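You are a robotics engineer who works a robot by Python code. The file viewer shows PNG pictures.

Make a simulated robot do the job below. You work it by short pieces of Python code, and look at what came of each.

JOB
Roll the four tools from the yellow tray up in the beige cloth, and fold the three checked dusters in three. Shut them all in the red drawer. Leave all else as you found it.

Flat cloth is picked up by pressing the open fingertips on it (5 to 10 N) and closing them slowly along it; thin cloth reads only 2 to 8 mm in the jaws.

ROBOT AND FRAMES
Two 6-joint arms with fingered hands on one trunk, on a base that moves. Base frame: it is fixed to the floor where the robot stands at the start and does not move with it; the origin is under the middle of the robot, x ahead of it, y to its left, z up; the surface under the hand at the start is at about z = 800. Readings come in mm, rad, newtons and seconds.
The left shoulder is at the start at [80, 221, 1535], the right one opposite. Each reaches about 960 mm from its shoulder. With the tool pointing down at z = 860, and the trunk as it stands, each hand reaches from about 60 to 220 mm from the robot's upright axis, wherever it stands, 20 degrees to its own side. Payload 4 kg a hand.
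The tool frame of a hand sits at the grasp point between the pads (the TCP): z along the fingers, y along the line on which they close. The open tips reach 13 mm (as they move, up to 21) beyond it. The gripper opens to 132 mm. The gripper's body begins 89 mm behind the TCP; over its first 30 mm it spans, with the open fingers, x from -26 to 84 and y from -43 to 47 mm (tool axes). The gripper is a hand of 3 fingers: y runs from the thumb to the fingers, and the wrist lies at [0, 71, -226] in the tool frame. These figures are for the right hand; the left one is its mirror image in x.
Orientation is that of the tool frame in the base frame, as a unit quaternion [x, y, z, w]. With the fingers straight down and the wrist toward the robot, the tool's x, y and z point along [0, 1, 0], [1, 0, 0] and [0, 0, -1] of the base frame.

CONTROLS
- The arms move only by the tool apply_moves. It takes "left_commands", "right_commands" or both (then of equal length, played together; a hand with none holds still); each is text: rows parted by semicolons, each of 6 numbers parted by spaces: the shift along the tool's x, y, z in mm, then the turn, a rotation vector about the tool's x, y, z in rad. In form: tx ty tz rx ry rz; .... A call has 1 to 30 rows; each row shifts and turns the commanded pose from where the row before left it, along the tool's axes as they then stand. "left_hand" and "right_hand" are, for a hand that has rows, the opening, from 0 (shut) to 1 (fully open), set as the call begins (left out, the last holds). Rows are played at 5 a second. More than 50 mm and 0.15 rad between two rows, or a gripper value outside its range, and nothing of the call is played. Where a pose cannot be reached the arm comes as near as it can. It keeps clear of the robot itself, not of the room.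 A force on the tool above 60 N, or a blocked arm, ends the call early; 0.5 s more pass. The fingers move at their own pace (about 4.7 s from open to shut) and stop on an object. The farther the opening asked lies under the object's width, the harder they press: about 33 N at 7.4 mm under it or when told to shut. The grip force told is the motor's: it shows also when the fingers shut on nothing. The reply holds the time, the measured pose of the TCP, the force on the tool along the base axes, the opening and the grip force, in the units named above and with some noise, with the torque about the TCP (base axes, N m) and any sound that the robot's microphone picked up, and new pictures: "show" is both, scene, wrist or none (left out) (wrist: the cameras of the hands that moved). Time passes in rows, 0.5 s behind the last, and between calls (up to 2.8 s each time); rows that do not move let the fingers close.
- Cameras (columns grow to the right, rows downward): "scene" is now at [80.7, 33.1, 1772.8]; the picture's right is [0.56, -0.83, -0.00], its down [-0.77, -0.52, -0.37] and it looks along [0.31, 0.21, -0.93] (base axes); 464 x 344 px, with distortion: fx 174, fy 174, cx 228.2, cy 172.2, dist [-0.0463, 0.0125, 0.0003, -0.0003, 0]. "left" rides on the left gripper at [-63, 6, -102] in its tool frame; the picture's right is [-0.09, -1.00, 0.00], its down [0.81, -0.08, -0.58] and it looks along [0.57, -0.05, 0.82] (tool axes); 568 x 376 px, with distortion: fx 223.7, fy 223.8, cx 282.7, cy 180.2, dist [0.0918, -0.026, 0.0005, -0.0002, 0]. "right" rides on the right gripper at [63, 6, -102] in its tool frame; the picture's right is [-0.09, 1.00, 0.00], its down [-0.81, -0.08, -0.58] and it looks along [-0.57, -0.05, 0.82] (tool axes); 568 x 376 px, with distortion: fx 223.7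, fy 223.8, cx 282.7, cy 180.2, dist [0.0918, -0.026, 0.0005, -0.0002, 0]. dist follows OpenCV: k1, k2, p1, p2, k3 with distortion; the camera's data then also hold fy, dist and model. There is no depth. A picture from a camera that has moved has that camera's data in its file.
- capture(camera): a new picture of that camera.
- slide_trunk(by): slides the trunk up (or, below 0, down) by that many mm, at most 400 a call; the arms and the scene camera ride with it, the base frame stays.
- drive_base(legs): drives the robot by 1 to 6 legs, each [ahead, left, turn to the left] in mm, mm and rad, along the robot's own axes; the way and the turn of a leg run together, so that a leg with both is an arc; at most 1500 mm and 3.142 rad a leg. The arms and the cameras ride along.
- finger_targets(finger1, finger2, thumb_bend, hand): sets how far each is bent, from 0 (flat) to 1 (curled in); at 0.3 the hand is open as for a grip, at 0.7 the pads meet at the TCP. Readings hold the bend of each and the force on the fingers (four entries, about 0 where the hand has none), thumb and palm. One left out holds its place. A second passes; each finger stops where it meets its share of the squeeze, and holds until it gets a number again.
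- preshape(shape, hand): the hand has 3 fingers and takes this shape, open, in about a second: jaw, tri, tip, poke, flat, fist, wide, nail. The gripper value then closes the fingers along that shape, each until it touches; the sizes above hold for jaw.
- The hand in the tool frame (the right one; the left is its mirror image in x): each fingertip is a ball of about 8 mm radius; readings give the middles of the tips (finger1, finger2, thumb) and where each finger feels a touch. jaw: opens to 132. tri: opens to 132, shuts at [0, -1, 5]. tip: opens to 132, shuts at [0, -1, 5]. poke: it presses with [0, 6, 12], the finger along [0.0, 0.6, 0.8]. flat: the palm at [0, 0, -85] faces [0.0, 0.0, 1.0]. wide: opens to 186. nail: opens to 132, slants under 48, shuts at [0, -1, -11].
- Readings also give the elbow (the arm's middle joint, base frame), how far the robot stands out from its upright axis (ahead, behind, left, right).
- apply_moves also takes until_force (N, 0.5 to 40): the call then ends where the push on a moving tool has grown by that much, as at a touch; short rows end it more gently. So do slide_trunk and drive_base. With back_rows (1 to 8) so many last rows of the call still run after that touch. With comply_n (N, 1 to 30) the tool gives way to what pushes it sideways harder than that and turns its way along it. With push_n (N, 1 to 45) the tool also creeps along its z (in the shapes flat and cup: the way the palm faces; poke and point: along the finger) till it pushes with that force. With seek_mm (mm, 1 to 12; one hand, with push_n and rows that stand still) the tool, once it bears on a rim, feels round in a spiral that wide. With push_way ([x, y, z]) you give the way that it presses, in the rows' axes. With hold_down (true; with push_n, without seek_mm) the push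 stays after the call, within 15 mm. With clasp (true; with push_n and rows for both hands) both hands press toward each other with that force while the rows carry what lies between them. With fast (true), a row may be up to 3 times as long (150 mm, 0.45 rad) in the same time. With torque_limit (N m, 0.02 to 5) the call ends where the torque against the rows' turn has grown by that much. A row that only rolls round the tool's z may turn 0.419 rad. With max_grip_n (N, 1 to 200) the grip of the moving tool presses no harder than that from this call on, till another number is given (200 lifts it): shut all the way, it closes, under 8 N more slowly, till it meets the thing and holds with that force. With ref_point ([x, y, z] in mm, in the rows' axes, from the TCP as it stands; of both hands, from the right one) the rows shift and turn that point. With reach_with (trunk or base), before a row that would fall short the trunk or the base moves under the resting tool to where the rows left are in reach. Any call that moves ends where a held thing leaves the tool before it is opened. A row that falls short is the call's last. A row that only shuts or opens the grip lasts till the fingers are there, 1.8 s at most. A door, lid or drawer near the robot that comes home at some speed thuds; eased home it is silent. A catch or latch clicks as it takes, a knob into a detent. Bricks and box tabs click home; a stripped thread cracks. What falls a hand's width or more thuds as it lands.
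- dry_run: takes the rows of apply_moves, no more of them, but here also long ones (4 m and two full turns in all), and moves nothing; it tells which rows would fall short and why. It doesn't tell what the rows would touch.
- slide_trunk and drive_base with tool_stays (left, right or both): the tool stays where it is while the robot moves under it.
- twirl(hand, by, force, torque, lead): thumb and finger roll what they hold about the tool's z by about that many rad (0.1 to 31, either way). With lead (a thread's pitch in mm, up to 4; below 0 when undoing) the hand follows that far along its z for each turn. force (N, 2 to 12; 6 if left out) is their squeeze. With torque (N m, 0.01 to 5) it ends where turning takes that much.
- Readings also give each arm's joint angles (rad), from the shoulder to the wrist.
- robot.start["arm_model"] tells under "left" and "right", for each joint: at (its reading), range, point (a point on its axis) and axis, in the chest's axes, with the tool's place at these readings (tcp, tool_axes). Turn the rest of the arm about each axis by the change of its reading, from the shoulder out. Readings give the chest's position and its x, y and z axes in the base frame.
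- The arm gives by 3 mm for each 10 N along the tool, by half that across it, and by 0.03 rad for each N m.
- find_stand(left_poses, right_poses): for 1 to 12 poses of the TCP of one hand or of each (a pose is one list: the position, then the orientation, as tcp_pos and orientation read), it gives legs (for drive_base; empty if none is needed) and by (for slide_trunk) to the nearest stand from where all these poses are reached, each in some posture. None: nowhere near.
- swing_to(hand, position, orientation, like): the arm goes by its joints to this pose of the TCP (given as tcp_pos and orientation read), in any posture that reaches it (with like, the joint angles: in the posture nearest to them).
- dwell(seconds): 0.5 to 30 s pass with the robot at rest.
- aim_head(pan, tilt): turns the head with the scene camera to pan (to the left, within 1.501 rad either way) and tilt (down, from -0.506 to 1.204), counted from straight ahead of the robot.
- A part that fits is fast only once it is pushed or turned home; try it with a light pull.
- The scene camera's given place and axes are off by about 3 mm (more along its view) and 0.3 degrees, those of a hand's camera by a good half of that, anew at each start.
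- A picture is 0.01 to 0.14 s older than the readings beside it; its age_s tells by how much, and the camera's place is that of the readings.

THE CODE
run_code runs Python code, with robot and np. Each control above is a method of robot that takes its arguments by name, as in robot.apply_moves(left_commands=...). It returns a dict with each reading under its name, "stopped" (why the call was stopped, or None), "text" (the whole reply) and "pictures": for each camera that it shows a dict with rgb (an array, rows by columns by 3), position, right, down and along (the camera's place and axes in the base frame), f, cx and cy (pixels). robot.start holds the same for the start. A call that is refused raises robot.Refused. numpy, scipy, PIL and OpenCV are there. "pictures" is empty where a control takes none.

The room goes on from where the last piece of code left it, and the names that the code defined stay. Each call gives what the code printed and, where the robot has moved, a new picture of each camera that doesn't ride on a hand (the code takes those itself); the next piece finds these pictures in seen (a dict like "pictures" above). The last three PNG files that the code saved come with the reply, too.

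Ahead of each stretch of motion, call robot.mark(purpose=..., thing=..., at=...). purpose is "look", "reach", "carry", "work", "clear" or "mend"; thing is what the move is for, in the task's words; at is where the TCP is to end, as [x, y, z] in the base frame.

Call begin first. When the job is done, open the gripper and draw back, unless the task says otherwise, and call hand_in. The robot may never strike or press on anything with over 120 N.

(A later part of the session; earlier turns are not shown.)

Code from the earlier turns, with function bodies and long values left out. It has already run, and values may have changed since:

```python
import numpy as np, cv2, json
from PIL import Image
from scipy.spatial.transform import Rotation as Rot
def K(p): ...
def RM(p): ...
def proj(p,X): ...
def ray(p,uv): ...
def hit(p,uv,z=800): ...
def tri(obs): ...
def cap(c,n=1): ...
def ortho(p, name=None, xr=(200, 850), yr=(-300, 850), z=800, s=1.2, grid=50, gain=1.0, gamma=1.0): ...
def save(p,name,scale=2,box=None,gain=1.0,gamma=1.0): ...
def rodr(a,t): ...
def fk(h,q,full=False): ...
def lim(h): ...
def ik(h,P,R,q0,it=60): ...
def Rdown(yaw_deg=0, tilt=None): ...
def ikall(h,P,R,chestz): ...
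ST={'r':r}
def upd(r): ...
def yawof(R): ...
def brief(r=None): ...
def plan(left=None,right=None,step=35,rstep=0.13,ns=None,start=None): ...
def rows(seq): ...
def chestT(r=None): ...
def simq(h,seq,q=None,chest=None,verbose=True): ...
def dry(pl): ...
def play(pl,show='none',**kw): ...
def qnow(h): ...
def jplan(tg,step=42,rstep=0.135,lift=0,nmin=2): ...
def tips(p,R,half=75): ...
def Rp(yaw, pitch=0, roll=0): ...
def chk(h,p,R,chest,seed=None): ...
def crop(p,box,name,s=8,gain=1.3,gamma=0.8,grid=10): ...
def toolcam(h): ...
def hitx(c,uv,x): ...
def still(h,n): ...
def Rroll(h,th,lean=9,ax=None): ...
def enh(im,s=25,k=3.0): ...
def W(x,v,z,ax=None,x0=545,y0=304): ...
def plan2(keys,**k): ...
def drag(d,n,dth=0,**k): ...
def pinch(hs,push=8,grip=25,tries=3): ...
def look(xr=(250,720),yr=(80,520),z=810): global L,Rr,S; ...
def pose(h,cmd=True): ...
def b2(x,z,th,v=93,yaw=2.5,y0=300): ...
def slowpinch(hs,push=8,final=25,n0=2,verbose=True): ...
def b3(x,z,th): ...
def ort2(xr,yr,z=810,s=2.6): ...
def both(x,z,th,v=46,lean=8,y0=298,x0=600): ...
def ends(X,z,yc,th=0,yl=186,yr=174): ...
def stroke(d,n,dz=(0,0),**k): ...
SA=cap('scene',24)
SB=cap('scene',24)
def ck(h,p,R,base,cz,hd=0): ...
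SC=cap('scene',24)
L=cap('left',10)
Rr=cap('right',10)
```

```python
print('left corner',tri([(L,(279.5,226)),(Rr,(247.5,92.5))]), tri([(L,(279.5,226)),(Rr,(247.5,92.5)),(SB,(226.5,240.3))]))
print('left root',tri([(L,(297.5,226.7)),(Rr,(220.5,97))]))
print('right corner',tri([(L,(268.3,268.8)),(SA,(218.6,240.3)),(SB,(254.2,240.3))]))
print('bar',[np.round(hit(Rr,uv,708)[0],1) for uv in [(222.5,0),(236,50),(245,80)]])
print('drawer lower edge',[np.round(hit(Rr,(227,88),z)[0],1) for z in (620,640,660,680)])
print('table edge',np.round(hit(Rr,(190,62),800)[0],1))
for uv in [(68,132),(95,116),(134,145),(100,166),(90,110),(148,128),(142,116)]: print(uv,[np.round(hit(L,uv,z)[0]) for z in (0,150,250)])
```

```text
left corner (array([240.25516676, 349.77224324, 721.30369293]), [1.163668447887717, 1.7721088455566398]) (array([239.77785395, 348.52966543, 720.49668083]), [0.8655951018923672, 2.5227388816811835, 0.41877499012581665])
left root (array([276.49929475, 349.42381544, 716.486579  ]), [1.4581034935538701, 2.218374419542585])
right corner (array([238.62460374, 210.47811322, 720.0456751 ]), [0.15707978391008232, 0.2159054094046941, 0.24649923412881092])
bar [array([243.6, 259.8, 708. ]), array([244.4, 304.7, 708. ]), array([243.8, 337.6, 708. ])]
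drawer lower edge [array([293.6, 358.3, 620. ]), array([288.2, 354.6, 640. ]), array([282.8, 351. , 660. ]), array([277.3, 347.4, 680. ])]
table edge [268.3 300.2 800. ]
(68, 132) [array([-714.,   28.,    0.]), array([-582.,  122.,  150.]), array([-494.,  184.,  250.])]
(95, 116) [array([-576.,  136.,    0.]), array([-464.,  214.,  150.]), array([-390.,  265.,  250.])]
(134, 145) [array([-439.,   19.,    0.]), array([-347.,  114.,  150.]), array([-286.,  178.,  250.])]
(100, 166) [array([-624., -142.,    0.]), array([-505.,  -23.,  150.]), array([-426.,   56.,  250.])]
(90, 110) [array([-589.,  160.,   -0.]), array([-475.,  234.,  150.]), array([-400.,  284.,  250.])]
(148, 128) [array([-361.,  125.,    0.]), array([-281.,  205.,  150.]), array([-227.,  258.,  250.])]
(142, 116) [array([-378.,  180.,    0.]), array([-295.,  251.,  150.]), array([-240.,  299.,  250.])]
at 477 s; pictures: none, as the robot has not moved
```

```python
def Rh(az,th,yaw=180): return Rot.from_euler('z',az,degrees=True).as_matrix()@Rp(yaw,th)
bx,by=-243.7,537.8
for cz in (1200,1360):
  for th in (62,72):
    for yaw in (180,174,168):
        print(cz,th,yaw,[(az,ck('right',[246,318,717],Rh(az,th,yaw),(bx,by),cz)) for az in (-14,-8,0,8,14)])
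```

```text
1200 62 180 [(-14, 'ok 0.67(j2)'), (-8, 'ok 0.44(j3)'), (0, 'NO  48(j5)'), (8, 'ok 0.56(j5)'), (14, 'NO 564(j5)')]
1200 62 174 [(-14, 'ok 0.68(j2)'), (-8, 'ok 0.59(j3)'), (0, 'NO 103(j5)'), (8, 'ok 0.46(j5)'), (14, 'ok 0.67(j2)')]
1200 62 168 [(-14, 'ok 0.68(j2)'), (-8, 'ok 0.66(j2)'), (0, 'NO 148(j5)'), (8, 'ok 0.30(j5)'), (14, 'ok 0.66(j2)')]
1200 72 180 [(-14, 'ok 0.43(j3)'), (-8, 'ok 0.19(j3)'), (0, 'NO  47(j5)'), (8, 'ok 0.32(j5)'), (14, 'ok 0.59(j5)')]
1200 72 174 [(-14, 'ok 0.53(j3)'), (-8, 'ok 0.32(j3)'), (0, 'NO  68(j5)'), (8, 'ok 0.28(j5)'), (14, 'ok 0.58(j5)')]
1200 72 168 [(-14, 'ok 0.61(j3)'), (-8, 'ok 0.44(j3)'), (0, 'NO  87(j5)'), (8, 'ok 0.22(j5)'), (14, 'ok 0.57(j5)')]
1360 62 180 [(-14, 'ok 0.38(j3)'), (-8, 'ok 0.13(j3)'), (0, 'NO  46(j5)'), (8, 'ok 0.19(j5)'), (14, 'ok 0.39(j5)')]
1360 62 174 [(-14, 'ok 0.48(j3)'), (-8, 'ok 0.26(j3)'), (0, 'NO  54(j5)'), (8, 'ok 0.17(j5)'), (14, 'ok 0.40(j5)')]
1360 62 168 [(-14, 'ok 0.58(j3)'), (-8, 'ok 0.38(j3)'), (0, 'NO  62(j5)'), (8, 'ok 0.15(j5)'), (14, 'ok 0.40(j5)')]
1360 72 180 [(-14, 'ok 0.26(j3)'), (-8, 'ok 0.05(j3)'), (0, 'NO  46(j5)'), (8, 'ok 0.10(j5)'), (14, 'ok 0.26(j5)')]
1360 72 174 [(-14, 'ok 0.35(j3)'), (-8, 'ok 0.16(j3)'), (0, 'NO  40(j5)'), (8, 'ok 0.12(j5)'), (14, 'ok 0.30(j5)')]
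1360 72 168 [(-14, 'ok 0.45(j3)'), (-8, 'ok 0.26(j3)'), (0, 'NO  35(j5)'), (8, 'ok 0.15(j5)'), (14, 'ok 0.33(j5)')]
at 477 s; pictures: none, as the robot has not moved
```

```python
RH=Rh(-12,68,178)
zt=RH[:,2]; bar=np.array([240.,316,720])
pre=bar-zt*45
pl=plan(right=[([178,338,850],Rh(-10,25,175)),([180,330,775],Rh(-12,50,176)),(pre,RH)],step=35,rstep=0.10)
Q=simq('right',pl['right']); print(np.round(Q,2))
Q2=simq('right',plan(right=[(bar+zt*8,RH)],start={'right':(pre,RH)},step=10)['right'],q=Q[-1,:6]); 
dry(pl)
```

```text
right rows 14 worst err 0.3 min margin 0.05 end q [-0.4  -0.38  1.28 -2.48 -1.15 -0.5 ]
[[-0.13 -0.13  2.31 -0.15 -1.49 -2.95  0.01]
 [-0.15 -0.22  2.32 -0.2  -1.34 -2.89  0.02]
 [-0.17 -0.31  2.32 -0.27 -1.18 -2.81  0.03]
 [-0.2  -0.39  2.3  -0.37 -1.02 -2.7   0.05]
 [-0.23 -0.46  2.27 -0.5  -0.88 -2.54  0.11]
 [-0.28 -0.52  2.23 -0.7  -0.76 -2.32  0.22]
 [-0.31 -0.55  2.16 -0.92 -0.66 -2.09  0.25]
 [-0.34 -0.57  2.08 -1.2  -0.61 -1.8   0.  ]
 [-0.38 -0.58  1.99 -1.49 -0.61 -1.49  0.12]
 [-0.41 -0.57  1.88 -1.76 -0.67 -1.21  0.17]
 [-0.44 -0.55  1.77 -1.97 -0.76 -0.99  0.17]
 [-0.44 -0.52  1.66 -2.13 -0.84 -0.84  0.04]
 [-0.43 -0.48  1.55 -2.26 -0.93 -0.71  0.03]
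 [-0.42 -0.43  1.42 -2.38 -1.03 -0.6   0.03]
 [-0.4  -0.38  1.28 -2.48 -1.15 -0.5   0.03]]
right rows 6 worst err 0.3 min margin 0.23 end q [-0.25 -0.24  1.1  -2.63 -1.11 -0.37]
every row is in reach
right fingertips at the last pose, as now bent (base frame): [[186.0, 316.0, 697.0], [191.0, 340.0, 699.0], [217.0, 319.0, 775.0]]
at 477 s; pictures: scene
```

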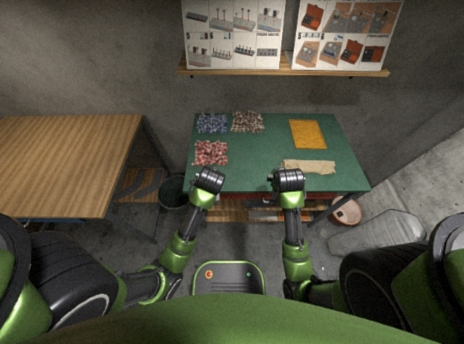

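```python
r=play(pl,right_hand=0.3,max_grip_n=35); brief()
Rr=cap('right',6); L=cap('left',6)
im=(np.clip(Rr['rgb']*1.5/255,0,1)**0.8*255).astype(np.uint8).copy()
for y in range(210,350,10):
    u,v=proj(Rr,np.array([[240,y,720.]]))[0]; cv2.circle(im,(int(round(u)),int(round(v))),1,(0,255,255),-1)
Image.fromarray(im).resize((1136,752),Image.BICUBIC).save('a.png')
im=(np.clip(L['rgb']*1.5/255,0,1)**0.8*255).astype(np.uint8).copy()
Image.fromarray(im[170:376,130:400]).resize((1080,824),Image.BICUBIC).save('b.png')
```

```text
t 480.8 stopped None base [-243.6, 537.8, -0.004] chest z 1359.8
  left [195.9, 602.8, 919.7] yaw -174.3 z [-0.01 -0.01 -1.  ] F [-0.3, -0.1, -0.1] open 66.7 grip 0.2 ff [0.1, 0.0, 0.0, 0.0, 0.0, 0.0] q [-0.52 -0.03  2.2  -0.38 -1.58 -2.64]
  right [198.8, 324.4, 737.3] yaw 162.3 z [ 0.91 -0.19 -0.37] F [-2.4, 0.0, -1.0] open 39.7 grip 0.1 ff [0.1, 0.0, 0.0, 0.0, 0.0, 0.0] q [-0.41 -0.38  1.28 -2.47 -1.15 -0.5 ]
  >> right joints allow a turn about the tool's z of: [5.411, -0.349]
  >> stops so far: 1
at 481 s; pictures: scene, a.png, b.png
```

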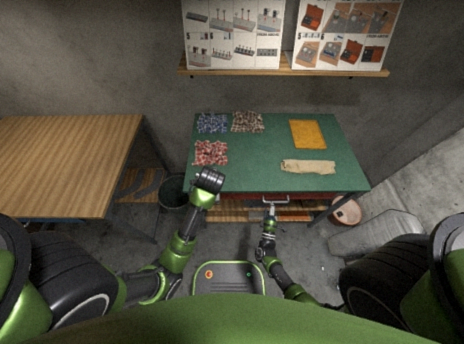

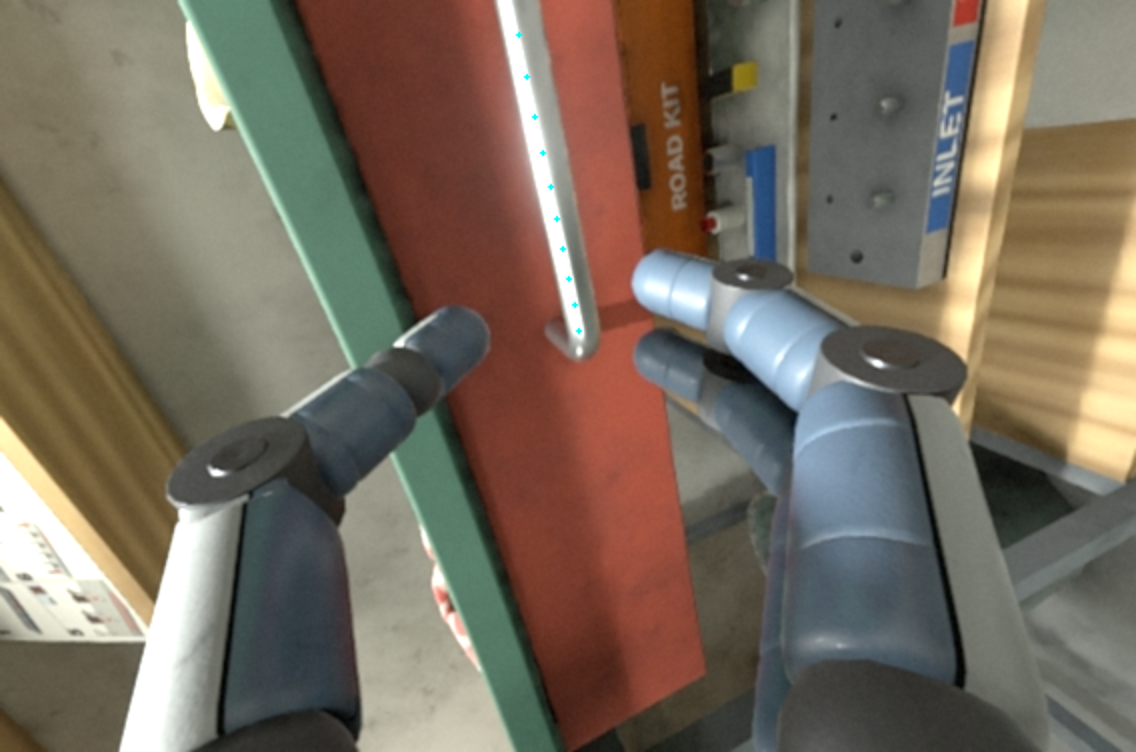

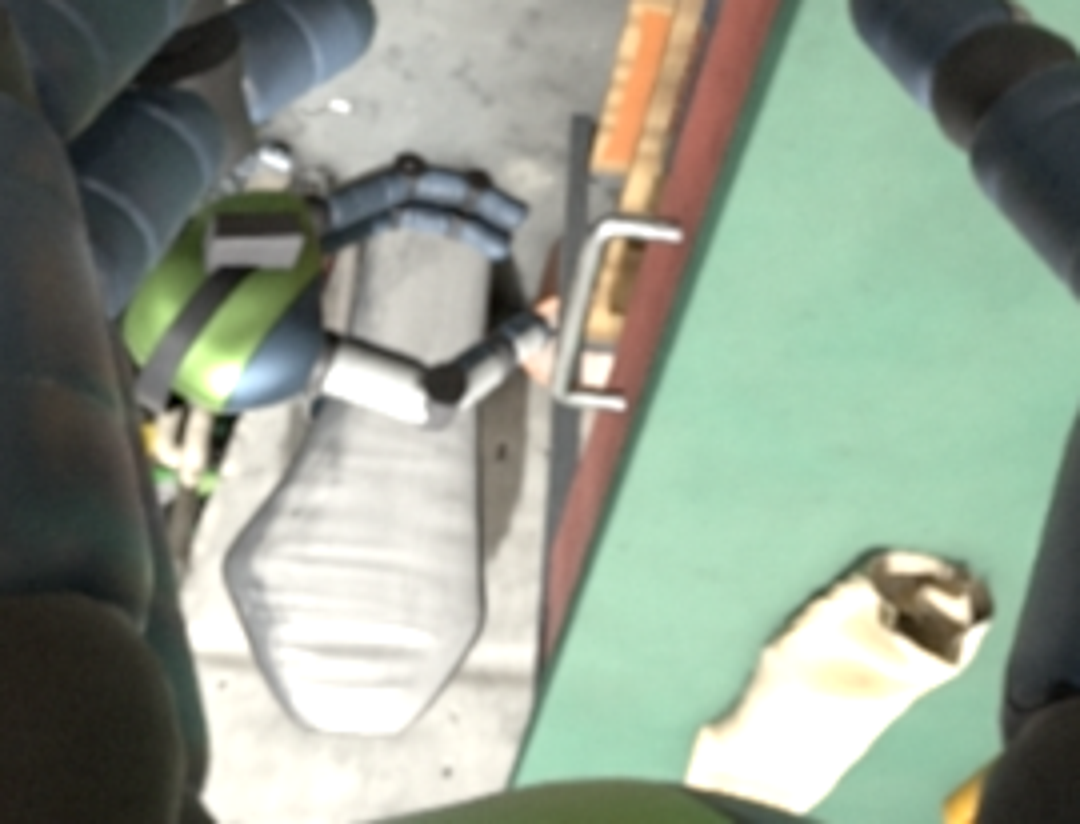

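```python
robot.mark(purpose='reach',thing='handle of the red drawer',at=[247,315,717])
g=bar+np.array([0.5,0,-0.5])+zt*8
r=play(plan(right=[(g,RH)],step=12),until_force=8); brief()
if not r['stopped']:
    r=play(still('right',8),right_hand=0.0,max_grip_n=35); brief(); print(r['right_fingertips'],r.get('right_touch'))
    robot.mark(purpose='work',thing='red drawer: pull it open',at=[-53,315,717])
    p,R=pose('right')
    r=play(plan(right=[(p+np.array([-50,0,0]),R)],ns=[7]),comply_n=8); brief()
Rr=cap('right',3); save(Rr,'a.png',2,gain=1.4,gamma=0.85)
```

```text
t 483.5 stopped None base [-243.6, 537.8, -0.004] chest z 1359.8
  left [195.9, 602.8, 919.7] yaw -174.3 z [-0.01 -0.01 -1.  ] F [-0.5, -0.2, -0.1] open 66.7 grip 0.1 ff [0.1, 0.0, 0.1, 0.0, 0.0, 0.1] q [-0.52 -0.03  2.2  -0.38 -1.58 -2.64]
  right [246.4, 314.3, 716.0] yaw 163.6 z [ 0.9  -0.2  -0.38] F [-2.5, -0.3, -0.9] open 39.7 grip 0.0 ff [0.1, 0.1, 0.1, 0.1, 0.1, 0.0] q [-0.26 -0.24  1.11 -2.62 -1.11 -0.38]
  >> right joints allow a turn about the tool's z of: [5.585, -0.175]
  >> stops so far: 1
t 487.2 stopped None base [-243.6, 537.8, -0.004] chest z 1359.7
  left [196.3, 602.6, 919.5] yaw -174.3 z [-0.01 -0.   -1.  ] F [-0.6, 0.1, 0.0] open 66.7 grip 0.0 ff [0.0, 0.0, 0.0, 0.1, 0.0, 0.1] q [-0.52 -0.03  2.2  -0.38 -1.58 -2.64]
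  right [251.0, 314.2, 716.0] yaw 163.2 z [ 0.9  -0.19 -0.38] F [8.1, -1.3, -1.4] open 0.0 grip 33.3 ff [12.7, 0.0, 0.0, 0.1, 23.6, 0.0] q [-0.25 -0.23  1.1  -2.63 -1.11 -0.37]
  >> right joints allow a turn about the tool's z of: [5.585, -0.175]
  >> stops so far: 1
[[11.9, 4.4, 2.4], [-12.4, 1.7, 1.7], [-0.4, -0.2, 0.6]] [[9.8, 4.0, -2.0], None, [0.5, -0.2, -3.3]]
t 489.1 stopped None base [-243.6, 537.8, -0.004] chest z 1359.7
  left [196.1, 602.5, 919.5] yaw -174.3 z [-0.01 -0.   -1.  ] F [-0.2, -0.1, -0.1] open 66.7 grip 0.0 ff [0.1, 0.1, 0.0, 0.0, 0.0, 0.1] q [-0.52 -0.03  2.2  -0.38 -1.58 -2.64]
  right [201.3, 314.1, 716.3] yaw 163.2 z [ 0.9  -0.19 -0.38] F [8.5, -1.4, -1.3] open 0.0 grip 33.1 ff [12.9, 0.0, 0.0, 0.1, 24.1, 0.0] q [-0.34 -0.34  1.18 -2.56 -1.17 -0.42]
  >> right joints allow a turn about the tool's z of: [5.585, -0.175]
  >> stops so far: 1
at 489 s; pictures: scene, a.png
```

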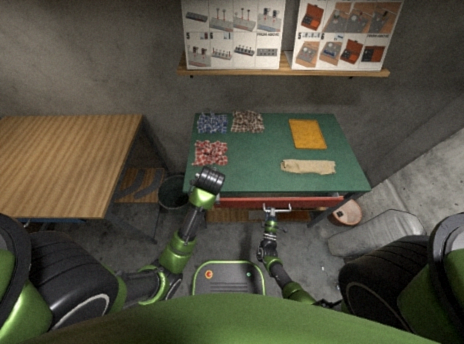

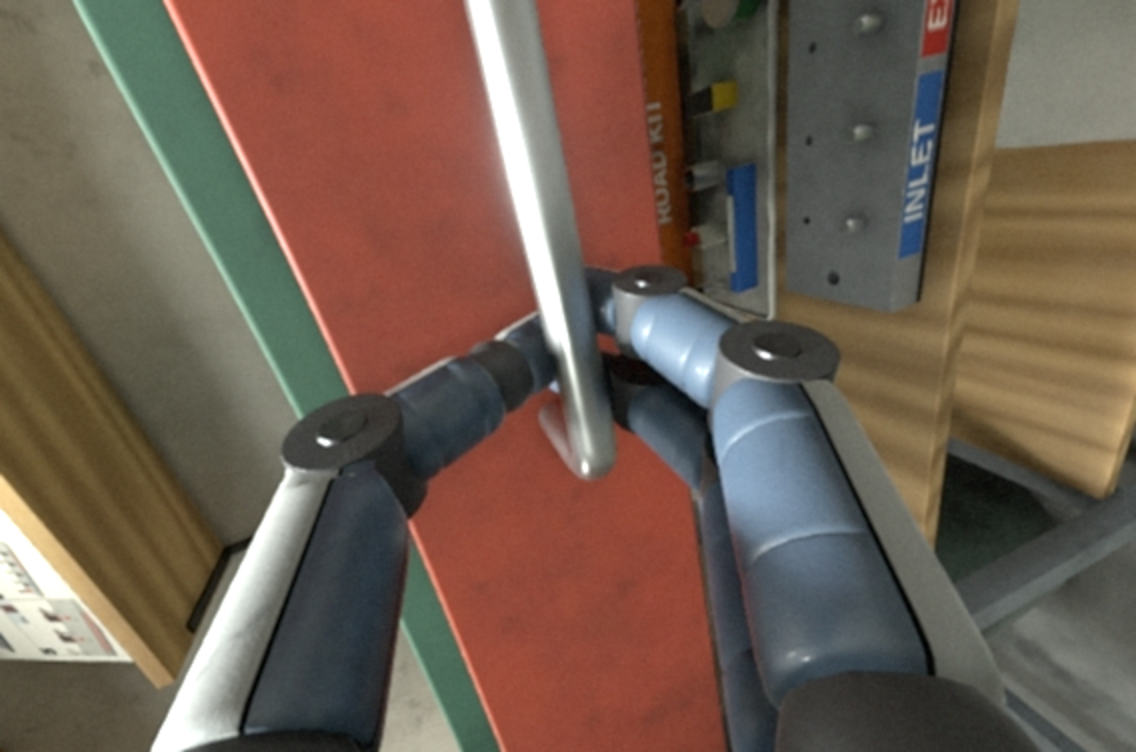

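```python
r=upd(robot.drive_base(legs=[[-250,1,0]],until_force=14)); brief()
SD=cap('scene',16); L=cap('left',6)
save(SD,'b.png',2.5,gain=1.3,gamma=0.8); save(L,'a.png',2,gain=1.3,gamma=0.85)
```

```text
t 494.5 stopped None base [-491.9, 543.5, 0.002] chest z 1359.7
  left [-52.7, 604.0, 919.5] yaw -174.2 z [-0.01 -0.   -1.  ] F [-0.8, 0.5, -0.1] open 66.7 grip 0.0 ff [0.1, 0.0, 0.0, 0.0, 0.0, 0.1] q [-0.52 -0.03  2.2  -0.38 -1.58 -2.64]
  right [-47.3, 314.9, 716.2] yaw 163.2 z [ 0.9  -0.19 -0.38] F [7.7, -5.2, -1.4] open 0.0 grip 33.0 ff [12.4, 0.0, 0.0, 0.1, 23.9, 0.0] q [-0.33 -0.34  1.18 -2.56 -1.17 -0.42]
  >> stops so far: 1
at 495 s; pictures: scene, b.png, a.png
```

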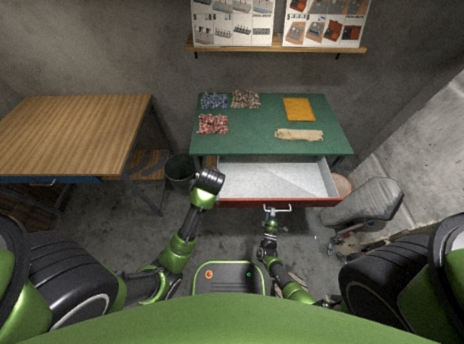

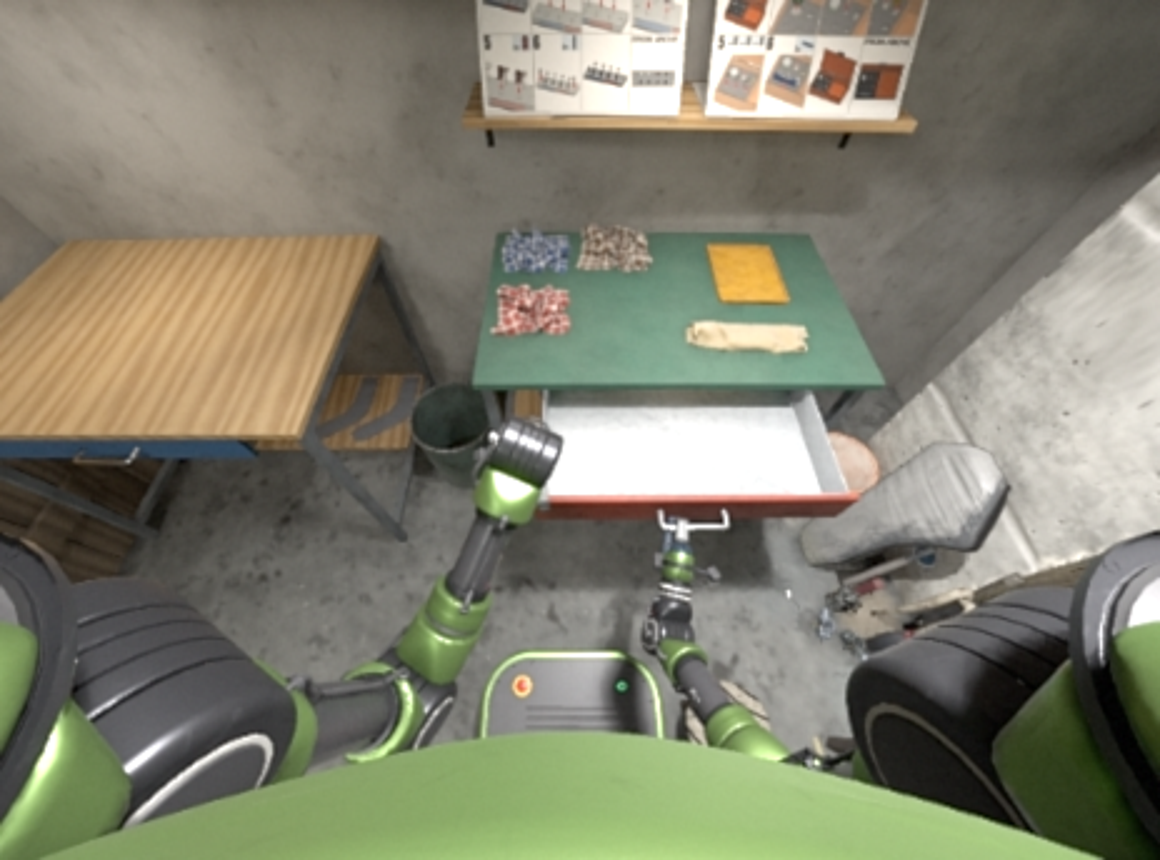

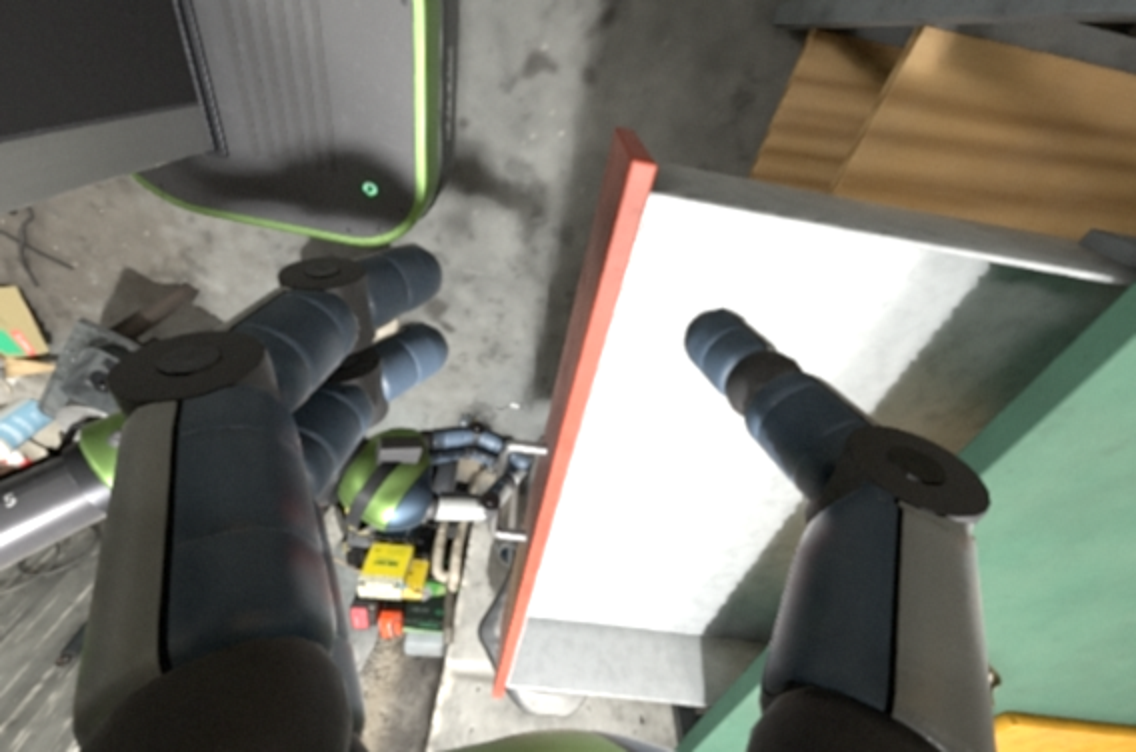

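```python
crop(SD,(205,145,360,220),'b.png',s=8,gain=0.95,gamma=1.3,grid=10)
crop(L,(235,285,400,360),'a.png',s=7,gain=0.95,gamma=1.3,grid=10)
crop(L,(295,55,568,150),'c.png',s=4.5,gain=1.0,gamma=1.1,grid=20)
```

```text
at 495 s; pictures: b.png, a.png, c.png
```

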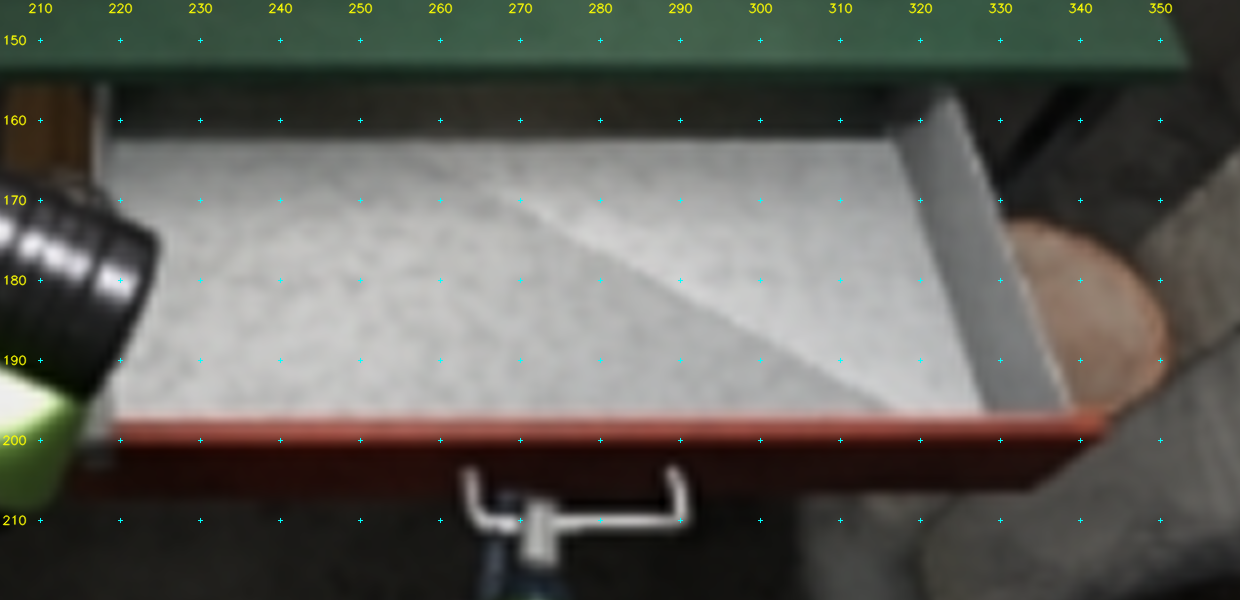

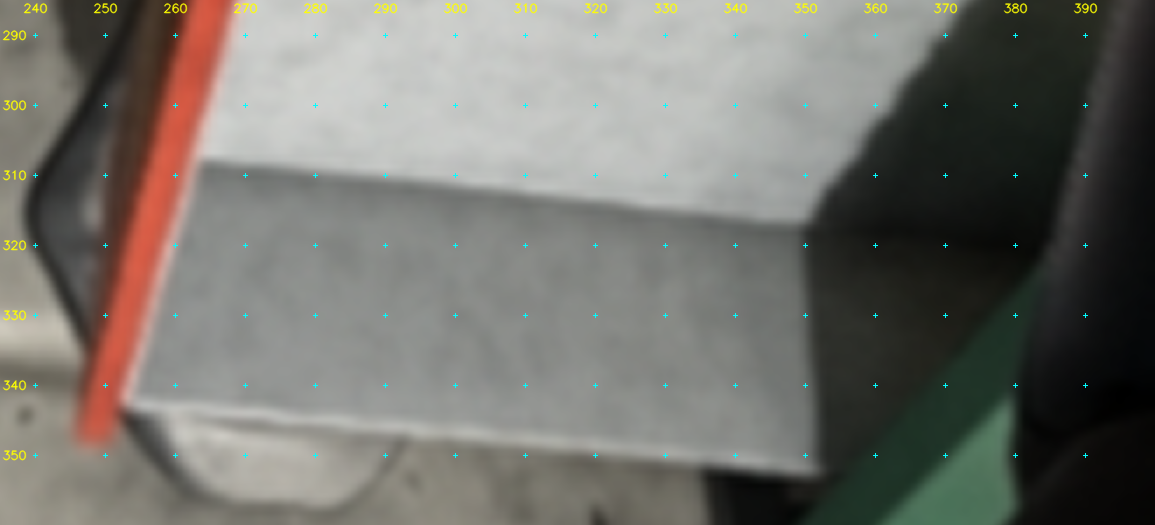

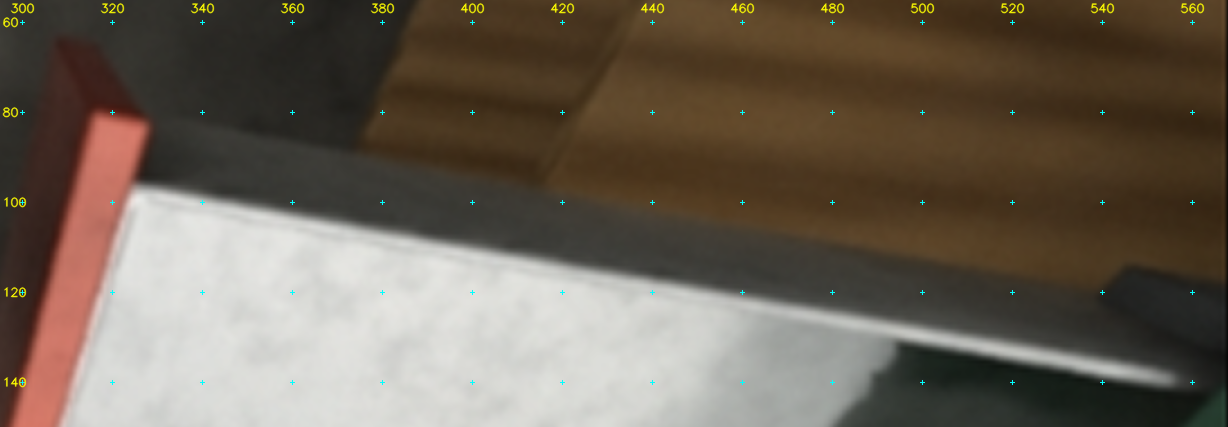

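```python
print('front top right inner',tri([(L,(250.7,348.3)),(SD,(343,196.7))]))
print('front top right outer',tri([(L,(245.8,347.8)),(SD,(343.7,199.5))]))
print('right wall/floor at shadow',tri([(L,(350,317.3)),(SD,(316.3,162.3))]))
print('right wall top at front',tri([(L,(253,342.5)),(SD,(338.5,196.5))]))
for z in (660,670,680,690): print('floor',z,np.round(hit(L,(264,307.7),z)[0]),np.round(hit(L,(350,317.3),z)[0]),np.round(hit(SD,(328.3,196.5),z)[0]),np.round(hit(SD,(316.3,162.3),z)[0]))
for z in (750,760,770): print('rim',z,np.round(hit(L,(326,98),z)[0]),np.round(hit(L,(555,139.5),z)[0]),np.round(hit(SD,(217.3,160),z)[0]),np.round(hit(L,(315,80),z)[0]),np.round(hit(L,(328,82),z)[0]),np.round(hit(L,(253,342.5),z)[0]))
print('front bottom left',[np.round(hit(L,(308,63),z)[0]) for z in (660,670,680)])
print('table edge',np.round(hit(SD,(280,153.2),800)[0]),[np.round(hit(SD,(280,155.7),z)[0]) for z in (770,775,780)])
```

```text
front top right inner (array([ -8.33157052, -72.12013525, 769.34125824]), [0.33841191908436263, 0.15949696714888303])
front top right outer (array([-22.83585614, -71.17783638, 768.75351877]), [0.17343867715456235, 0.08586015542952437])
right wall/floor at shadow (array([288.47809953, -48.66658433, 674.38746246]), [0.32840529524883455, 0.13676978140674062])
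right wall top at front (array([ -5.00126332, -51.3885776 , 763.87798872]), [0.5296838769688115, 0.2487779368981359])
floor 660 [ 20. -82. 660.] [304. -79. 660.] [ 44. -62. 660.] [298. -58. 660.]
floor 670 [ 18. -61. 670.] [294. -58. 670.] [ 40. -55. 670.] [291. -51. 670.]
floor 680 [ 15. -40. 680.] [284. -38. 680.] [ 35. -49. 680.] [283. -45. 680.]
floor 690 [ 13. -20. 690.] [274. -17. 690.] [ 31. -43. 690.] [276. -39. 690.]
rim 750 [ -3. 603. 750.] [286. 604. 750.] [250. 608. 750.] [-21. 619. 750.] [ -6. 620. 750.] [ -3. -88. 750.]
rim 760 [ -5. 606. 760.] [273. 607. 760.] [243. 608. 760.] [-22. 621. 760.] [ -8. 622. 760.] [ -5. -60. 760.]
rim 770 [ -7. 608. 770.] [260. 609. 770.] [236. 607. 770.] [-24. 623. 770.] [-10. 623. 770.] [ -8. -33. 770.]
front bottom left [array([-22., 623., 660.]), array([-23., 624., 670.]), array([-24., 625., 680.])]
table edge [263. 232. 800.] [array([268., 224., 770.]), array([264., 226., 775.]), array([260., 228., 780.])]
at 495 s; pictures: none, as the robot has not moved
```

```python
im=(np.clip(L['rgb']*2.0/255,0,1)**0.7*255).astype(np.uint8).copy()
b=ST['r']['robot x, y, heading']
for z in range(260,800,20):
    u,v=proj(L,np.array([[b[0]-63,b[1]-128,z*1.]]))[0]; cv2.circle(im,(int(round(u)),int(round(v))),1,(0,255,255),-1)
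Image.fromarray(im[:190,:260]).resize((1040,760),Image.BICUBIC).save('a.png')
def ck(h,p,R,base,cz,hd=0):
    Rz=Rot.from_euler('z',-hd,degrees=True).as_matrix()
    return chk(h,Rz@(np.array(p,float)-np.array([base[0],base[1],0])),Rz@R,[0,0,cz])
for cz in (1360,1440,1500):
    print(cz)
    for x,z,th,dy in ((412,815,0,0),(400,865,0,10),(280,865,0,30),(190,865,0,40),(190,780,4,40),(190,700,8,40)):
        print('  ',x,z,ck('left',[x,218+dy,z],Rp(186,th),(-30,190),cz),ck('right',[x,-35+dy,z],Rp(170,th),(-30,190),cz))
```

```text
1360
   412 815 ok 0.56(j5) ok 0.08(j5)
   400 865 ok 0.49(j5) ok 0.09(j5)
   280 865 ok 0.25(j2) ok 0.12(j2)
   190 865 ok 0.13(j2) ok 0.02(j2)
   190 780 ok 0.38(j2) ok 0.28(j2)
   190 700 ok 0.55(j0) ok 0.36(j1)
1440
   412 815 ok 0.67(j5) ok 0.12(j5)
   400 865 ok 0.59(j5) ok 0.13(j5)
   280 865 ok 0.46(j2) ok 0.35(j2)
   190 865 ok 0.36(j2) ok 0.26(j2)
   190 780 ok 0.61(j1) ok 0.37(j1)
   190 700 ok 0.55(j0) ok 0.47(j1)
1500
   412 815 ok 0.77(j5) ok 0.16(j5)
   400 865 ok 0.68(j5) ok 0.17(j5)
   280 865 ok 0.64(j2) ok 0.42(j5)
   190 865 ok 0.54(j2) ok 0.37(j1)
   190 780 ok 0.64(j0) ok 0.45(j1)
   190 700 ok 0.55(j0) ok 0.58(j1)
at 495 s; pictures: a.png
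```

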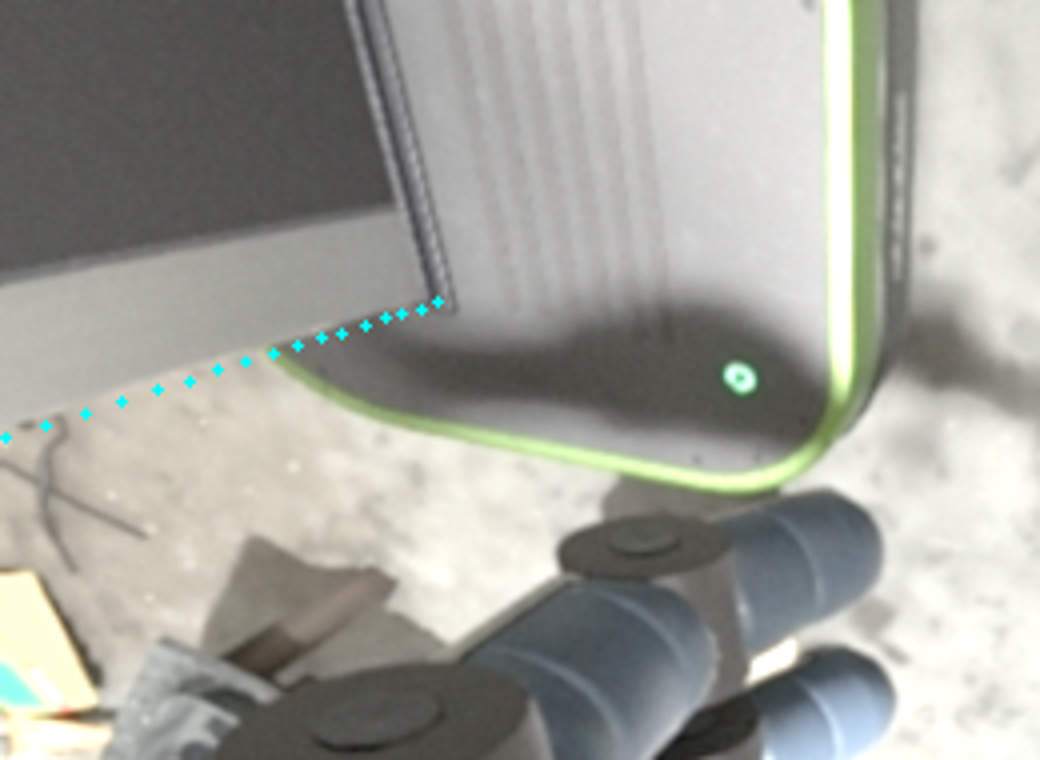

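```python
robot.mark(purpose='clear',thing='handle of the red drawer',at=[-100,324,737])
r=play(still('right',6),right_hand=0.32); 
b=ST['r']['robot x, y, heading']
p,R=pose('right',cmd=False)
pl=plan(right=[(p-zt*48+np.array([0,0,0]),RH),([-112,330,785],Rh(-12,50,176)),([-100,335,840],Rh(-10,25,175)),([b[0]+432,b[1]-222,862],Rp(170,0))],
        left=[(None,None),(None,None),(None,None),([b[0]+432,b[1]+30,862],Rp(186,0))],step=30,rstep=0.10)
Q=simq('right',pl['right']); print(np.round(Q,2)); simq('left',pl['left']); dry(pl); brief()
```

```text
right rows 16 worst err 0.3 min margin 0.07 end q [-0.05 -0.22  2.2  -0.15 -1.3  -2.93]
[[-0.31 -0.33  1.17 -2.58 -1.15 -0.41  0.08]
 [-0.41 -0.39  1.24 -2.48 -1.19 -0.48  0.05]
 [-0.54 -0.45  1.3  -2.36 -1.25 -0.56  0.09]
 [-0.57 -0.51  1.46 -2.26 -1.15 -0.66  0.03]
 [-0.59 -0.57  1.6  -2.15 -1.06 -0.77  0.02]
 [-0.6  -0.61  1.72 -2.02 -0.98 -0.89  0.02]
 [-0.59 -0.65  1.84 -1.89 -0.91 -1.03  0.03]
 [-0.53 -0.67  1.94 -1.74 -0.79 -1.19  0.11]
 [-0.46 -0.67  2.03 -1.54 -0.69 -1.41  0.21]
 [-0.4  -0.66  2.11 -1.29 -0.65 -1.68  0.26]
 [-0.35 -0.63  2.18 -1.01 -0.66 -1.98  0.12]
 [-0.3  -0.6   2.24 -0.77 -0.72 -2.23  0.12]
 [-0.22 -0.54  2.26 -0.55 -0.8  -2.48  0.18]
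 [-0.16 -0.46  2.26 -0.39 -0.91 -2.66  0.14]
 [-0.12 -0.39  2.26 -0.28 -1.04 -2.78  0.07]
 [-0.08 -0.3   2.24 -0.2  -1.17 -2.87  0.04]
 [-0.05 -0.22  2.2  -0.15 -1.3  -2.93  0.02]]
left rows 16 worst err 0.3 min margin 0.36 end q [-0.61 -0.06  2.05 -0.44 -1.44 -2.49]
every row is in reach
left fingertips at the last pose, as now bent (base frame): [[-102.0, 581.0, 857.0], [-99.0, 557.0, 857.0], [-17.0, 578.0, 857.0]]
right fingertips at the last pose, as now bent (base frame): [[-93.0, 315.0, 858.0], [-89.0, 339.0, 858.0], [-34.0, 317.0, 859.0]]
t 498.4 stopped None base [-491.8, 543.5, 0.002] chest z 1359.7
  left [-53.6, 604.6, 920.0] yaw -174.2 z [-0.01 -0.01 -1.  ] F [-0.8, 0.0, -0.2] open 66.7 grip 0.0 ff [0.1, 0.1, 0.1, 0.0, 0.0, 0.1] q [-0.52 -0.03  2.2  -0.38 -1.58 -2.64]
  right [-49.0, 314.9, 715.9] yaw 164.1 z [ 0.91 -0.19 -0.38] F [-10.5, 0.8, -3.9] open 40.9 grip 0.0 ff [0.0, 0.0, 0.1, 0.0, 8.3, 0.0] q [-0.33 -0.34  1.18 -2.56 -1.16 -0.42]
  >> right joints allow a turn about the tool's z of: [5.585, -0.175]
  >> stops so far: 1
at 498 s; pictures: scene
```

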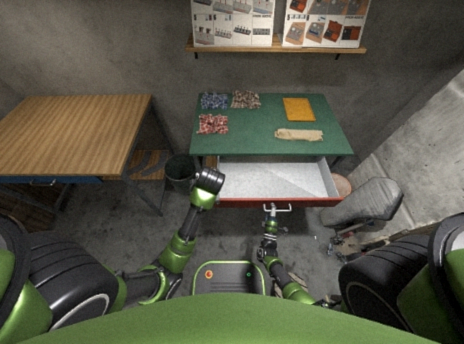

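```python
r=play(pl,right_hand=0.32); brief()
robot.mark(purpose='reach',thing='both ends of the beige roll',at=[405,220,940])
r=upd(robot.slide_trunk(by=80))
r=upd(robot.drive_base(legs=[[445,-3,0]])); brief()
S=cap('scene',6); L=cap('left',4); Rr=cap('right',4)
save(S,'b.png',2.5,gain=1.2,gamma=0.85)
Image.fromarray(np.hstack([np.clip(L['rgb']*1.3,0,255),np.clip(Rr['rgb']*1.3,0,255)]).astype(np.uint8)).resize((1704,564),Image.BICUBIC).save('lr.png')
```

```text
t 502.3 stopped None base [-491.8, 543.5, 0.002] chest z 1359.8
  left [-60.1, 573.7, 862.1] yaw -174.2 z [ 0. -0. -1.] F [-0.8, 0.0, 0.1] open 66.7 grip 0.1 ff [0.0, 0.1, 0.0, 0.1, 0.0, 0.0] q [-0.61 -0.07  2.06 -0.44 -1.44 -2.49]
  right [-62.5, 321.4, 863.0] yaw 169.9 z [ 0.    0.01 -1.  ] F [0.2, 0.0, 0.2] open 42.3 grip 0.0 ff [0.0, 0.0, 0.0, 0.1, 0.0, 0.0] q [-0.04 -0.24  2.22 -0.14 -1.3  -2.93]
  >> left joints allow a turn about the tool's z of: [0.349, -0.873]
  >> right joints allow a turn about the tool's z of: [1.396, 0.0]
  >> stops so far: 1
t 507.5 stopped None base [-41.1, 535.6, -0.006] chest z 1439.8
  left [387.2, 563.5, 942.1] yaw -174.6 z [ 0. -0. -1.] F [-0.3, -0.2, -0.1] open 66.7 grip 0.0 ff [0.0, 0.1, 0.0, 0.1, 0.0, 0.0] q [-0.61 -0.07  2.06 -0.44 -1.44 -2.49]
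  right [382.4, 311.7, 942.7] yaw 169.4 z [ 0.    0.01 -1.  ] F [0.0, 0.0, 0.3] open 42.3 grip 0.1 ff [0.0, 0.1, 0.0, 0.0, 0.0, 0.1] q [-0.04 -0.24  2.22 -0.14 -1.3  -2.93]
  >> stops so far: 1
at 508 s; pictures: scene, b.png, lr.png
```

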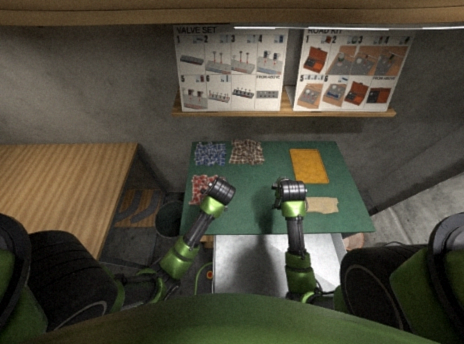

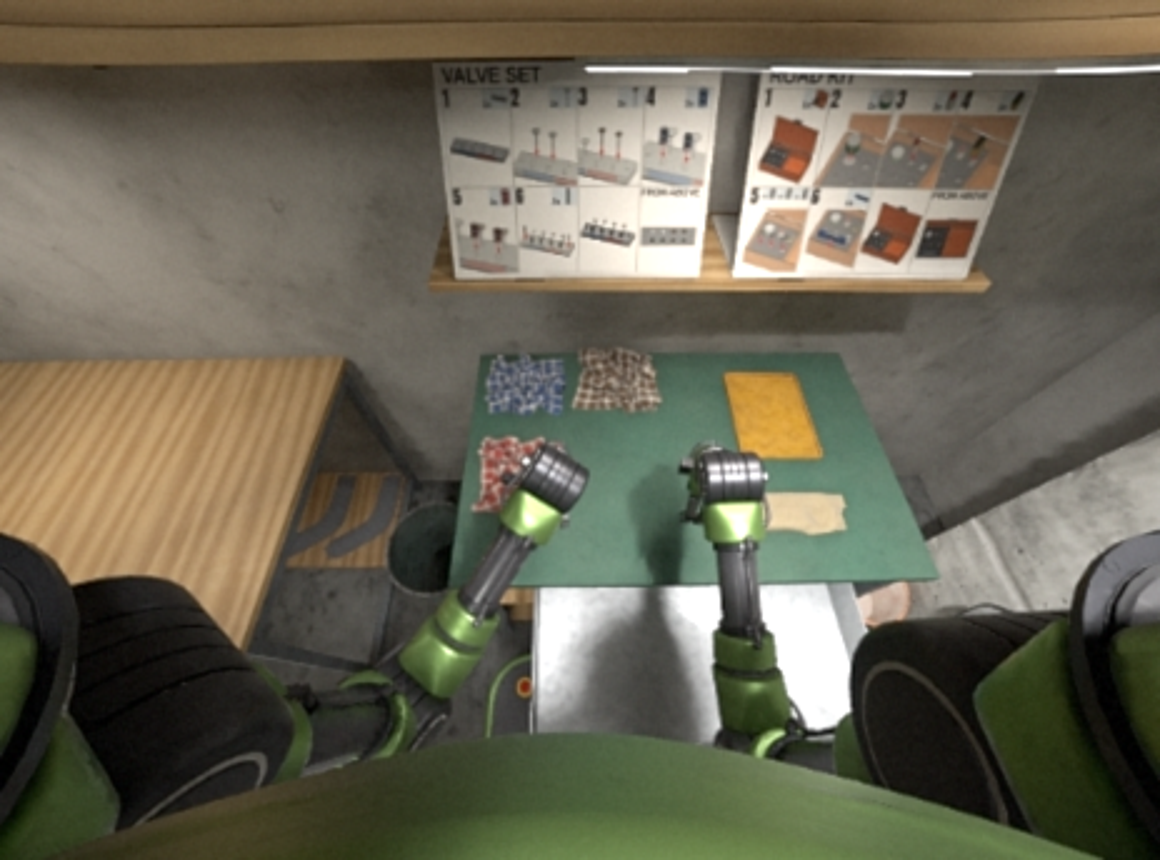

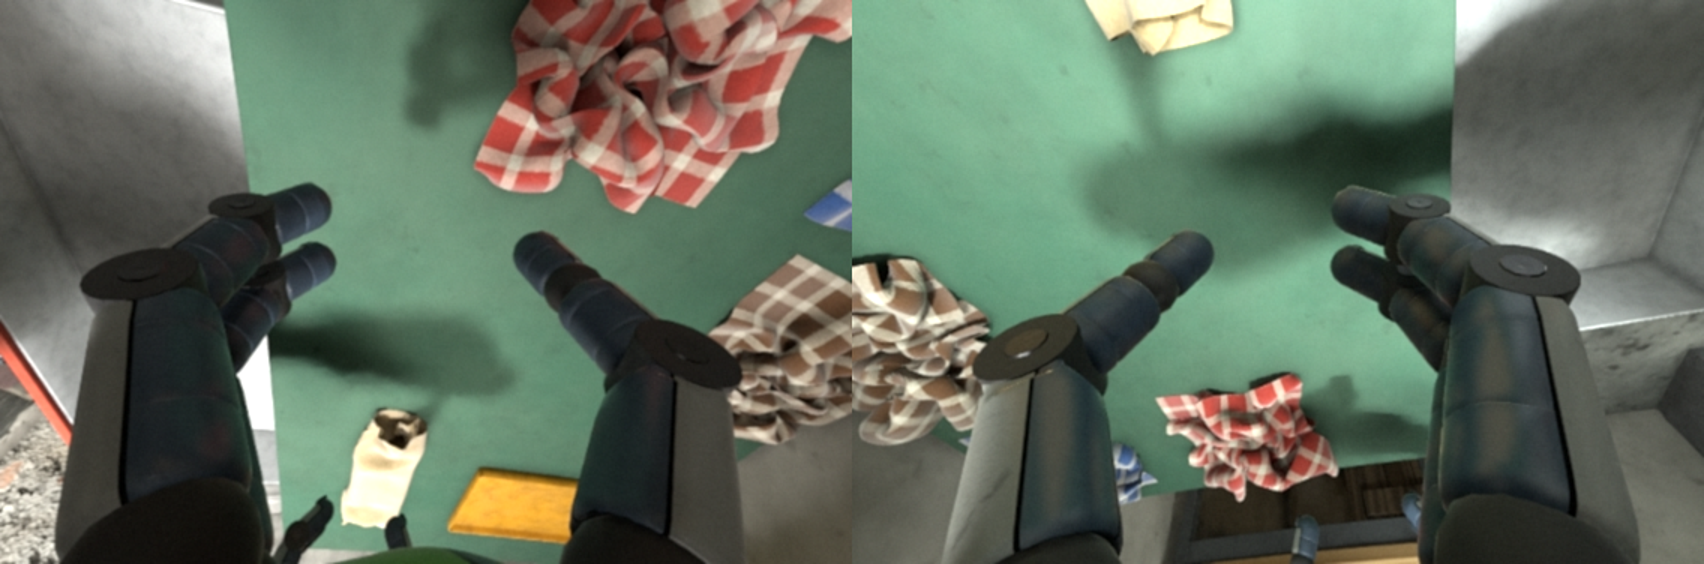

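```python
Sred,Lred,Rred=S,L,Rr
r=upd(robot.drive_base(legs=[[11,-345,0]])); brief()
look(xr=(260,620),yr=(-130,310),z=812)
ort2((330,500),(-90,270),z=812,s=2.8)
```

```text
t 510.0 stopped None base [-33.6, 190.1, -0.012] chest z 1439.8
  left [395.0, 221.8, 941.7] yaw -174.4 z [ 0.   -0.01 -1.  ] F [-0.6, -0.1, -0.2] open 66.7 grip 0.0 ff [0.0, 0.0, 0.1, 0.0, 0.1, 0.1] q [-0.61 -0.07  2.06 -0.44 -1.44 -2.49]
  right [391.0, -30.0, 943.1] yaw 169.6 z [ 0.  0. -1.] F [0.2, -0.1, 0.0] open 42.3 grip 0.0 ff [0.0, 0.1, 0.0, 0.0, 0.0, 0.1] q [-0.04 -0.24  2.22 -0.14 -1.3  -2.93]
  >> stops so far: 1
at 510 s; pictures: scene, lr.png, o2.png, o.png
```

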